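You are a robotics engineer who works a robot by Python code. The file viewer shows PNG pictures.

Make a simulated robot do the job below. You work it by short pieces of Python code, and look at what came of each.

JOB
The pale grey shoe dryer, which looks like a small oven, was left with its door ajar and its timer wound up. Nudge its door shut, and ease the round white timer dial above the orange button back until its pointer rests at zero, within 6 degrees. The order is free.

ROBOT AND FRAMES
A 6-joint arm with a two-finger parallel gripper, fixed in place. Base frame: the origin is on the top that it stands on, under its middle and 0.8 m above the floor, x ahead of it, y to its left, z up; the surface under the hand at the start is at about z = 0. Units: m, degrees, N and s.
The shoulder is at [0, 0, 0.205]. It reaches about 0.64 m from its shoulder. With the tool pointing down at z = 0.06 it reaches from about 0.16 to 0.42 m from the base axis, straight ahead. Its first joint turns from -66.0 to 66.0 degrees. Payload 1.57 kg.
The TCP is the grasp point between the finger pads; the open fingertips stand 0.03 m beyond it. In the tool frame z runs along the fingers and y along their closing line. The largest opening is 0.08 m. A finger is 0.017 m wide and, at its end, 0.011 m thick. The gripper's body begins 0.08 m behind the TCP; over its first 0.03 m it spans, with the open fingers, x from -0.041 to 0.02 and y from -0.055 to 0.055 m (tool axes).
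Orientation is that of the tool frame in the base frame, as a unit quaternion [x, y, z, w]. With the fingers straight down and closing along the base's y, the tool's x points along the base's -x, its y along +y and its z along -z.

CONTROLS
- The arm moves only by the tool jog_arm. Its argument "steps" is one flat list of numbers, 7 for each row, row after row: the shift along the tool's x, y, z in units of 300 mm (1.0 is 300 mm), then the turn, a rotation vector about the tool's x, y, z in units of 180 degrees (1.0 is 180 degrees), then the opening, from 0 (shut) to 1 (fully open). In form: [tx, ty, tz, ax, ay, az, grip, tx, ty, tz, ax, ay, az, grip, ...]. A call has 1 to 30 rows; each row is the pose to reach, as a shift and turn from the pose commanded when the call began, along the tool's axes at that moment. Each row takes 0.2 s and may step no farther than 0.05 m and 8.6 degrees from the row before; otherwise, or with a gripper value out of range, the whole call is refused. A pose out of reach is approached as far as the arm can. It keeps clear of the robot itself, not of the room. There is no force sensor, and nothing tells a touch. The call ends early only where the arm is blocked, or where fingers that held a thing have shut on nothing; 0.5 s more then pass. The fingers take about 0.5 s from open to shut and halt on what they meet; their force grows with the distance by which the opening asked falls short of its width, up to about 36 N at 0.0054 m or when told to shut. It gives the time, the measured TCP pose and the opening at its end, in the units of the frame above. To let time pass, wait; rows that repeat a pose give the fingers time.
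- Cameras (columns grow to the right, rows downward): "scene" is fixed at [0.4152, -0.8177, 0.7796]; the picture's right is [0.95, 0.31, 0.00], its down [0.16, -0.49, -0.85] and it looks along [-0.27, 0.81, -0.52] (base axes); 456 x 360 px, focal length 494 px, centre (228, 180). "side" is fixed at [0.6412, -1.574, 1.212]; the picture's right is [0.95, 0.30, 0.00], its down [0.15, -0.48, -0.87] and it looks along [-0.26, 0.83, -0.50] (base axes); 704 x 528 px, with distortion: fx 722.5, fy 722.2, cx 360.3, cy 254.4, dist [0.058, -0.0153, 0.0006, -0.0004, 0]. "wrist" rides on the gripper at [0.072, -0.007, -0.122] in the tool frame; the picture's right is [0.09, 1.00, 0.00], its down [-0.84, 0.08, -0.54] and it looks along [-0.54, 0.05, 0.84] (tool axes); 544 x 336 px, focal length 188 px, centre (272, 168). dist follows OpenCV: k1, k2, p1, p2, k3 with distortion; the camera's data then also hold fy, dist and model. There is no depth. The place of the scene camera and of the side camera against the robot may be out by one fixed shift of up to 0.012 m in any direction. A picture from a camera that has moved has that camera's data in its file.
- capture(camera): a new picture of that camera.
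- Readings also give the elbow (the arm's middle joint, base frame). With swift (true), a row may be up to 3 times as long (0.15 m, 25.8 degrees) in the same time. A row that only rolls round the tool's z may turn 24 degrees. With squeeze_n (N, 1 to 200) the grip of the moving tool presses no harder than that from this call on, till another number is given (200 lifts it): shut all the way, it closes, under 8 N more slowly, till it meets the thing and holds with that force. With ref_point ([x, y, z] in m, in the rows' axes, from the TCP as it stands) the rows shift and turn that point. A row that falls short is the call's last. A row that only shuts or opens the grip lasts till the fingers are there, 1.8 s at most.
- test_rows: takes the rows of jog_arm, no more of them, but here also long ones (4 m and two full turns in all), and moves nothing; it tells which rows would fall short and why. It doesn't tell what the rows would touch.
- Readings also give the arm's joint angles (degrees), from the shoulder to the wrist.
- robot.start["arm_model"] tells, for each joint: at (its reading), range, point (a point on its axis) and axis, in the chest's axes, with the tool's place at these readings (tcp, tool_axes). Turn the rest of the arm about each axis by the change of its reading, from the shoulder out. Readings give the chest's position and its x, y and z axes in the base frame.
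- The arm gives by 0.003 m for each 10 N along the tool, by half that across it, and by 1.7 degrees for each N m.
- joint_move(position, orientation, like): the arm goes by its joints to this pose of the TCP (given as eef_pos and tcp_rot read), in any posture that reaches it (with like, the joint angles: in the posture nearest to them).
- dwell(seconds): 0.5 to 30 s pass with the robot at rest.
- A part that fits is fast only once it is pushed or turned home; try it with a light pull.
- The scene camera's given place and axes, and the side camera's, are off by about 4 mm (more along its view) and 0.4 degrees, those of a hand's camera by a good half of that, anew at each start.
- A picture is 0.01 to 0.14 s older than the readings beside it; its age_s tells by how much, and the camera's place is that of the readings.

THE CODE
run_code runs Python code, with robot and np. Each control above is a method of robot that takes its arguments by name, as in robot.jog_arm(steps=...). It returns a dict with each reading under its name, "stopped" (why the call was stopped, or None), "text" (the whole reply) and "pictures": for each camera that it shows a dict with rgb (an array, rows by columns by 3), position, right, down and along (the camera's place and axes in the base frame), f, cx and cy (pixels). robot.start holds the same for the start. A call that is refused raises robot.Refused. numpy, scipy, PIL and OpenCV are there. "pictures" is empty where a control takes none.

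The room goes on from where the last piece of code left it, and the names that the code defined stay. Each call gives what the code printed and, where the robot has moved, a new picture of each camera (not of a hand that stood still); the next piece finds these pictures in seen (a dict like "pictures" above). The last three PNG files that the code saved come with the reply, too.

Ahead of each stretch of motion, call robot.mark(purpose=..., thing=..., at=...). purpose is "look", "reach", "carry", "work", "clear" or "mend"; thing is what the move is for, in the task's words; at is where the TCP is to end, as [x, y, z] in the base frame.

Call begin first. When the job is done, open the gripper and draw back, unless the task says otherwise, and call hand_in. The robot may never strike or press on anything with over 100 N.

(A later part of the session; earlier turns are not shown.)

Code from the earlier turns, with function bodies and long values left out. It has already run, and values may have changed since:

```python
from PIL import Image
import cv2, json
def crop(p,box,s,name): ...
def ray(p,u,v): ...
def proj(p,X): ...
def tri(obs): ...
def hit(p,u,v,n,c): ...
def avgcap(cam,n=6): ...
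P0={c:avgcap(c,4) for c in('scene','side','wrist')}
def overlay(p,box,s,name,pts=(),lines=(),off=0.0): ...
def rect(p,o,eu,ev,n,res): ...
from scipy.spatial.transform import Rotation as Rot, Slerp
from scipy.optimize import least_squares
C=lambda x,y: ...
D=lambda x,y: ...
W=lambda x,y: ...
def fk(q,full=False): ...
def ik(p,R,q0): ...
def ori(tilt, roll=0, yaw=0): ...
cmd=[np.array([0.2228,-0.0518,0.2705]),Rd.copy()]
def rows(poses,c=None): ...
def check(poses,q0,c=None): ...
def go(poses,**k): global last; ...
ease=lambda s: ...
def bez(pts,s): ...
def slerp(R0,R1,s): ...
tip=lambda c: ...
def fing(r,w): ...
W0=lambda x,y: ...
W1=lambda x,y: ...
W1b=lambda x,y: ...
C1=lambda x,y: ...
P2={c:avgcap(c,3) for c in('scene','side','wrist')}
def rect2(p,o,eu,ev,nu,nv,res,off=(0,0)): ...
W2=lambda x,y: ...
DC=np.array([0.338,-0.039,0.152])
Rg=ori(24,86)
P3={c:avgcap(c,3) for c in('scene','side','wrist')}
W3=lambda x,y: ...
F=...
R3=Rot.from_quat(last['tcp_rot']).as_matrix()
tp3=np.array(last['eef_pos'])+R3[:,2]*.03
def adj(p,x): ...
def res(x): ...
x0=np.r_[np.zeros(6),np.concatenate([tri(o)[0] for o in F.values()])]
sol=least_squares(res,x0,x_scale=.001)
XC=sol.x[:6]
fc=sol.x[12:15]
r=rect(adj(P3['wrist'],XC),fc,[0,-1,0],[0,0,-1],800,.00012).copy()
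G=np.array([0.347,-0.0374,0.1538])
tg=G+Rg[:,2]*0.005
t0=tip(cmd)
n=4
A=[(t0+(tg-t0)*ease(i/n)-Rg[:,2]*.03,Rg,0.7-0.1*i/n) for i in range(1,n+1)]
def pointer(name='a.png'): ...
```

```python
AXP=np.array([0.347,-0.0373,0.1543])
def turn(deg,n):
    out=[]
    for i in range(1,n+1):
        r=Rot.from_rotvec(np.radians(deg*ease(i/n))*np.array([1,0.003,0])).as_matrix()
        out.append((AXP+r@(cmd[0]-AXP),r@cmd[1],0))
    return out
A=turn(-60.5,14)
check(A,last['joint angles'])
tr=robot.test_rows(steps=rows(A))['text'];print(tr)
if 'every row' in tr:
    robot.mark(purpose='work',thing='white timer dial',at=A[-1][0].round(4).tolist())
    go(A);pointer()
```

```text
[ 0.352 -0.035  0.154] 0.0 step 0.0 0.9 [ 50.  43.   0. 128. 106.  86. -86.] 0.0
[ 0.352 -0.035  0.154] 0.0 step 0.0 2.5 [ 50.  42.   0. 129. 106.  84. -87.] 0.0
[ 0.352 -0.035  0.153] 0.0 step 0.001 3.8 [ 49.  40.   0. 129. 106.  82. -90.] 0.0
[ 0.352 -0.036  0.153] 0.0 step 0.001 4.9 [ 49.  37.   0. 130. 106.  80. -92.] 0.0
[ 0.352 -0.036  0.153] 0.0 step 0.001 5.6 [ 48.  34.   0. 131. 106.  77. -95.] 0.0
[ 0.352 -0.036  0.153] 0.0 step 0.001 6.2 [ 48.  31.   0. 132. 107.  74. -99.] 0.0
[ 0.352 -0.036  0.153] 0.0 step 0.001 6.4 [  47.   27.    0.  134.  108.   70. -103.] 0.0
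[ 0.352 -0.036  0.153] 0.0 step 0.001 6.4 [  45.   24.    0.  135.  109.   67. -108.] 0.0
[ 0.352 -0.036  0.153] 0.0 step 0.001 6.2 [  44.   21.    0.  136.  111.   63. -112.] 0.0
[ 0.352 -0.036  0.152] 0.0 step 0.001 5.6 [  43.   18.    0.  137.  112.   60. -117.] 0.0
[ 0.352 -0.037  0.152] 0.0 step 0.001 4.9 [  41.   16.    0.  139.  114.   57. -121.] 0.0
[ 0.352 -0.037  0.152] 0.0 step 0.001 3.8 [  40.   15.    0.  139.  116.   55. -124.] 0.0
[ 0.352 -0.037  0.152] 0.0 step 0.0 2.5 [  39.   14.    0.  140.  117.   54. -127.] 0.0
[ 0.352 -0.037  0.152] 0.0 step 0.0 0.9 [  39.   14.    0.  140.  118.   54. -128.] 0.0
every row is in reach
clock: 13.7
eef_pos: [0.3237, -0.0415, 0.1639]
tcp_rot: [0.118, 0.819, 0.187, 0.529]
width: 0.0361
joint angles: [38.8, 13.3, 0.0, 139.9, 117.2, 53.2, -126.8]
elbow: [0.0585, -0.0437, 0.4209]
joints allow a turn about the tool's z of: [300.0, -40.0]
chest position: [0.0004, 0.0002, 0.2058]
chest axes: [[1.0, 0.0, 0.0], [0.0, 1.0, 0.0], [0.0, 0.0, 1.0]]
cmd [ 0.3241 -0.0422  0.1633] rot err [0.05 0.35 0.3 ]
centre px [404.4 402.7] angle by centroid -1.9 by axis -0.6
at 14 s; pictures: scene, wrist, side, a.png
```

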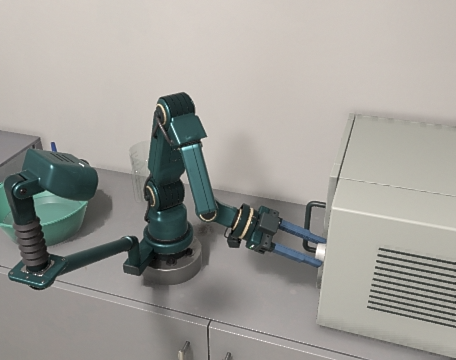

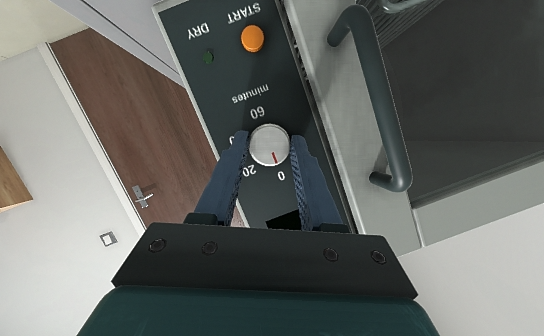

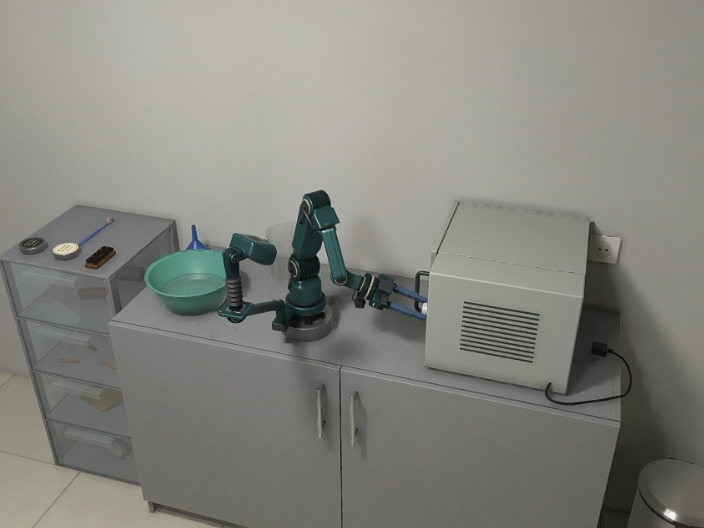

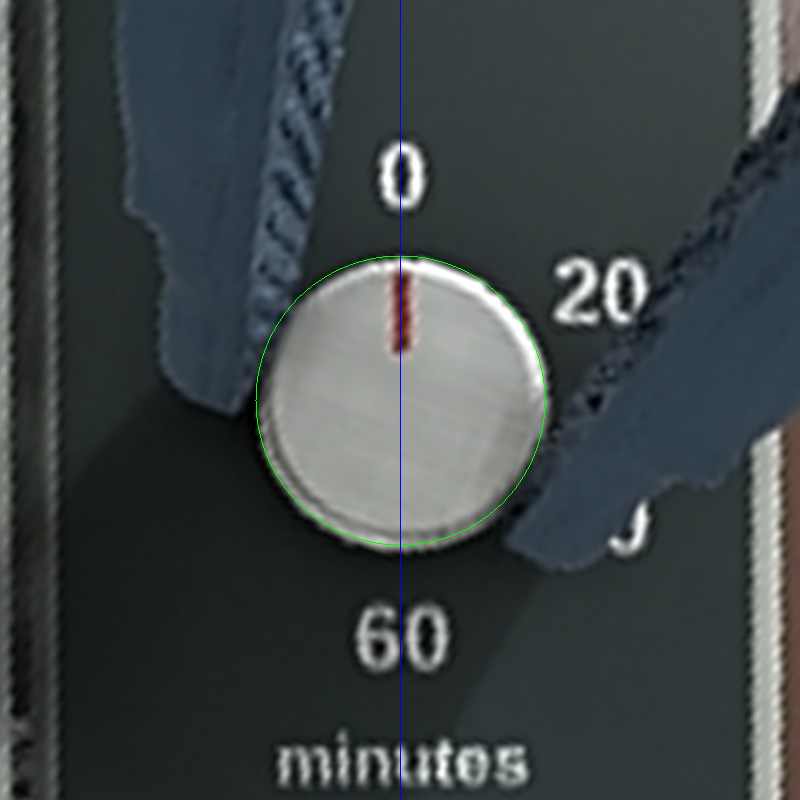

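```python
Re=ori(36,28);t0=tip(cmd);n=7
A=[(cmd[0].copy(),cmd[1].copy(),0.72)]
for i in range(1,n+1):
    s=ease(i/n);R=slerp(cmd[1],Re,s)
    A.append((bez([t0,t0-cmd[1][:,2]*.035,[0.285,-0.062,0.20]],s)-R[:,2]*.03,R,min(1,.72+.07*i)))
check(A,last['joint angles'])
tr=robot.test_rows(steps=rows(A))['text'];print(tr)
if 'every row' in tr:
    robot.mark(purpose='clear',thing='white timer dial',at=A[-1][0].round(4).tolist())
    go(A);pointer()
    P5=avgcap('scene',4)
    ims=[rect2(p,[.355,.12,.298],[1,0,0],[0,-1,0],400,1000,(.0002,.00046),(1,1.5)) for p in(P0['scene'],P2['scene'],P5)]
    im=np.hstack(ims).copy()
    for k in range(3): im[::8,200+400*k]=[255,0,0]
    Image.fromarray(im).save('b.png')
```

```text
[ 0.352 -0.037  0.152] 0.72 step 0.0 0.0 [  39.   14.    0.  140.  118.   54. -128.] 0.0
[ 0.348 -0.038  0.154] 0.79 step 0.004 0.7 [  40.   12.    0.  140.  115.   53. -125.] 0.0
[ 0.339 -0.04   0.158] 0.86 step 0.011 1.8 [  41.    8.    0.  139.  108.   51. -118.] 0.0
[ 0.326 -0.044  0.166] 0.93 step 0.016 2.4 [  43.    4.    0.  137.   98.   50. -106.] 0.0
[ 0.312 -0.049  0.176] 1.0 step 0.018 2.6 [ 45.  -1.   0. 134.  87.  51. -94.] 0.0
[ 0.299 -0.055  0.187] 1.0 step 0.019 2.4 [ 48.  -5.   0. 131.  77.  54. -83.] 0.0
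[ 0.289 -0.06   0.196] 1.0 step 0.015 1.8 [ 50.  -7.   0. 128.  71.  57. -76.] 0.0
[ 0.285 -0.062  0.2  ] 1.0 step 0.006 0.7 [ 51.  -8.   0. 127.  69.  59. -74.] 0.0
every row is in reach
clock: 16.1
eef_pos: [0.2624, -0.0711, 0.2162]
tcp_rot: [0.109, 0.866, 0.215, 0.439]
width: 0.0799
joint angles: [50.3, -7.3, 0.0, 126.1, 68.7, 58.9, -73.6]
elbow: [-0.0026, 0.0051, 0.431]
joints allow a turn about the tool's z of: [240.0, -90.0]
chest position: [0.0004, 0.0002, 0.2058]
chest axes: [[1.0, 0.0, 0.0], [0.0, 1.0, 0.0], [0.0, 0.0, 1.0]]
cmd [ 0.2607 -0.0703  0.2156] rot err [-0.11  0.21  0.11]
centre px [419.3 383. ] angle by centroid -9.4 by axis -1.8
at 16 s; pictures: scene, wrist, side, a.png, b.png
```

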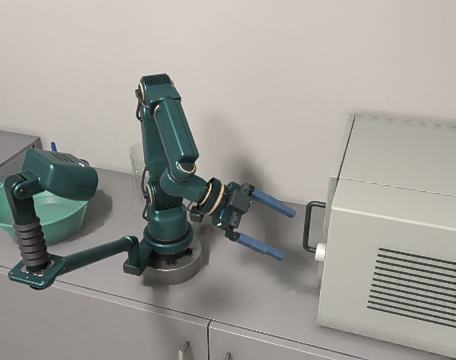

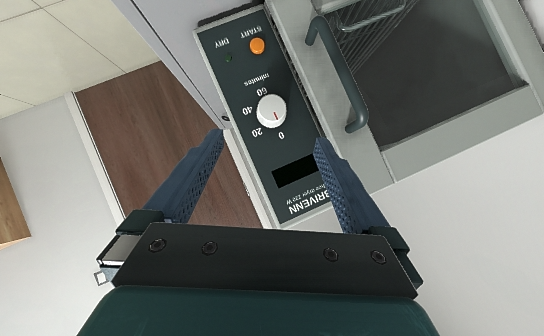

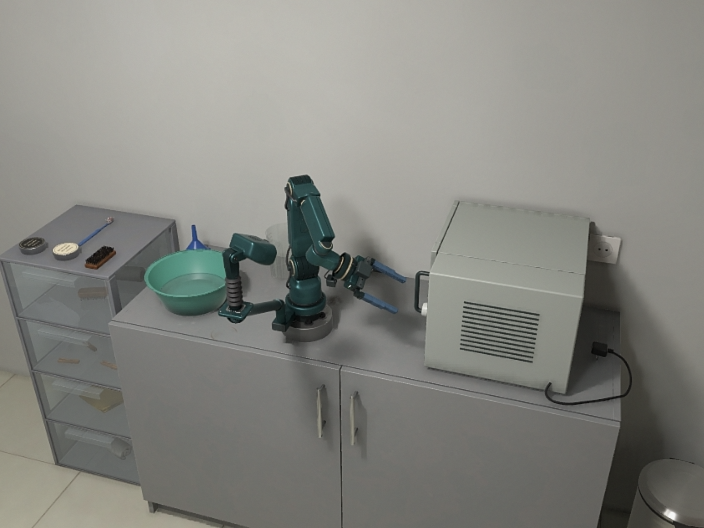

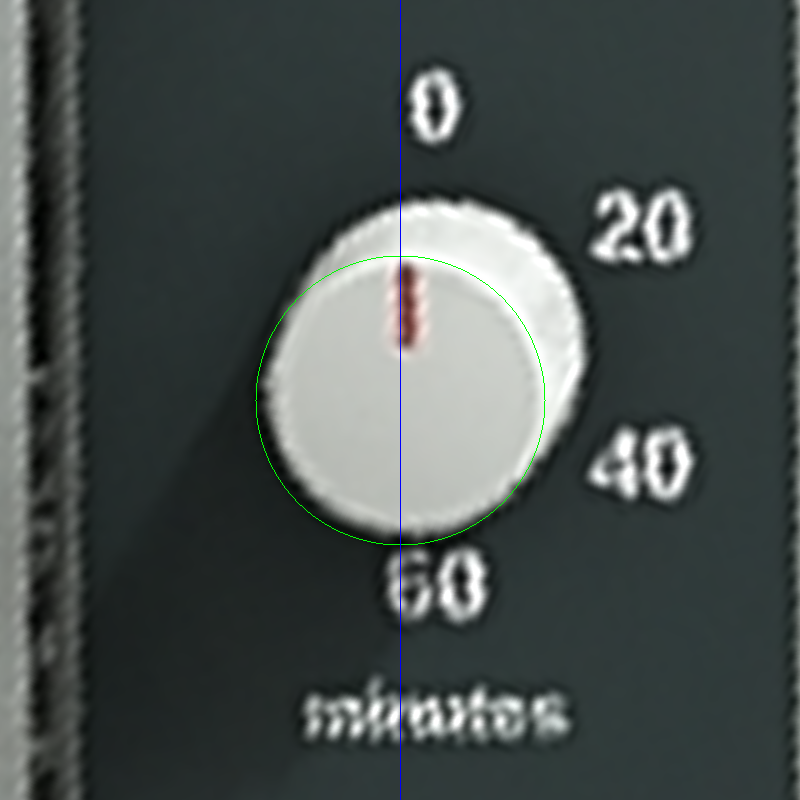

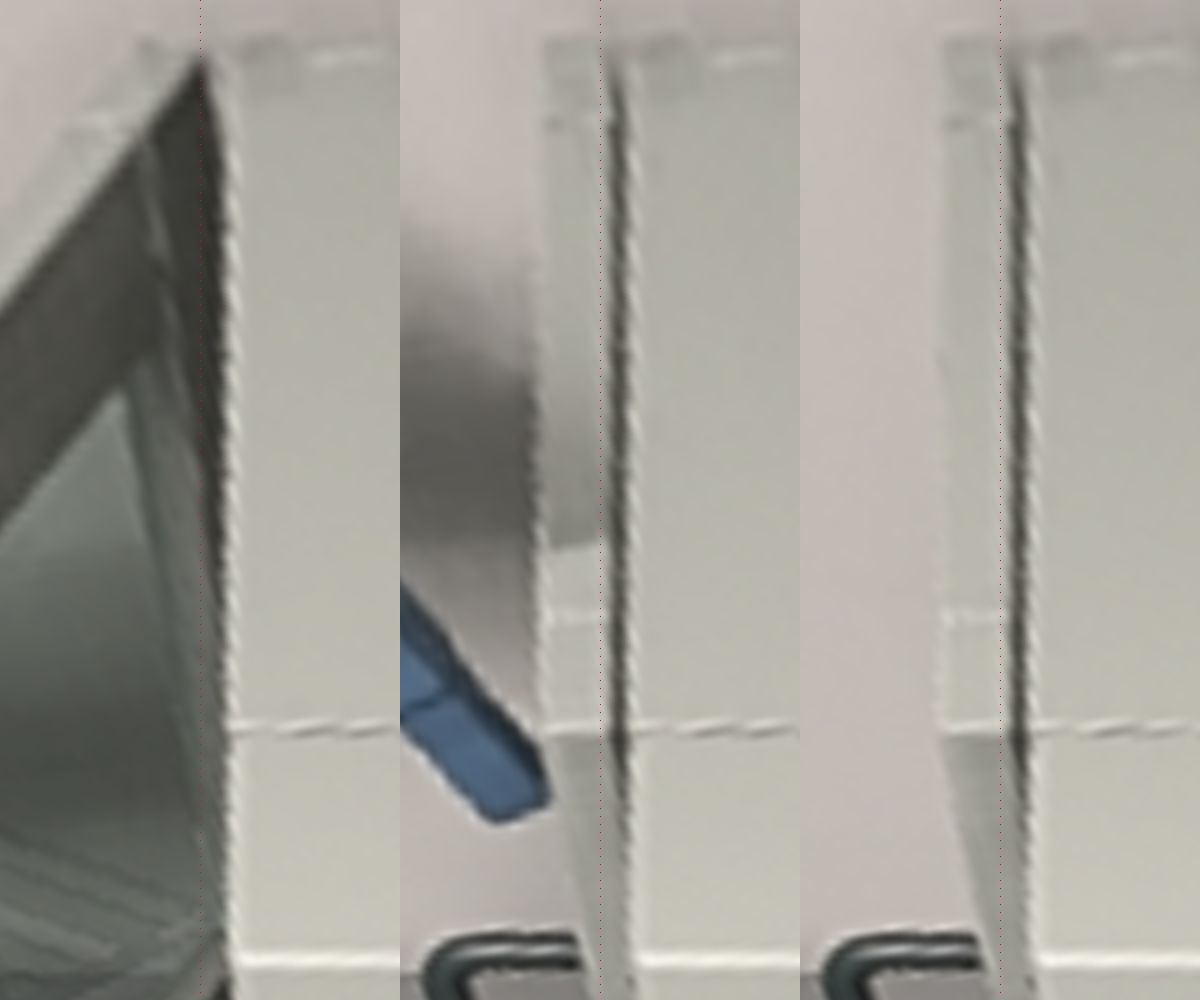

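Request:
hand_in()

```text
Handed in.
```

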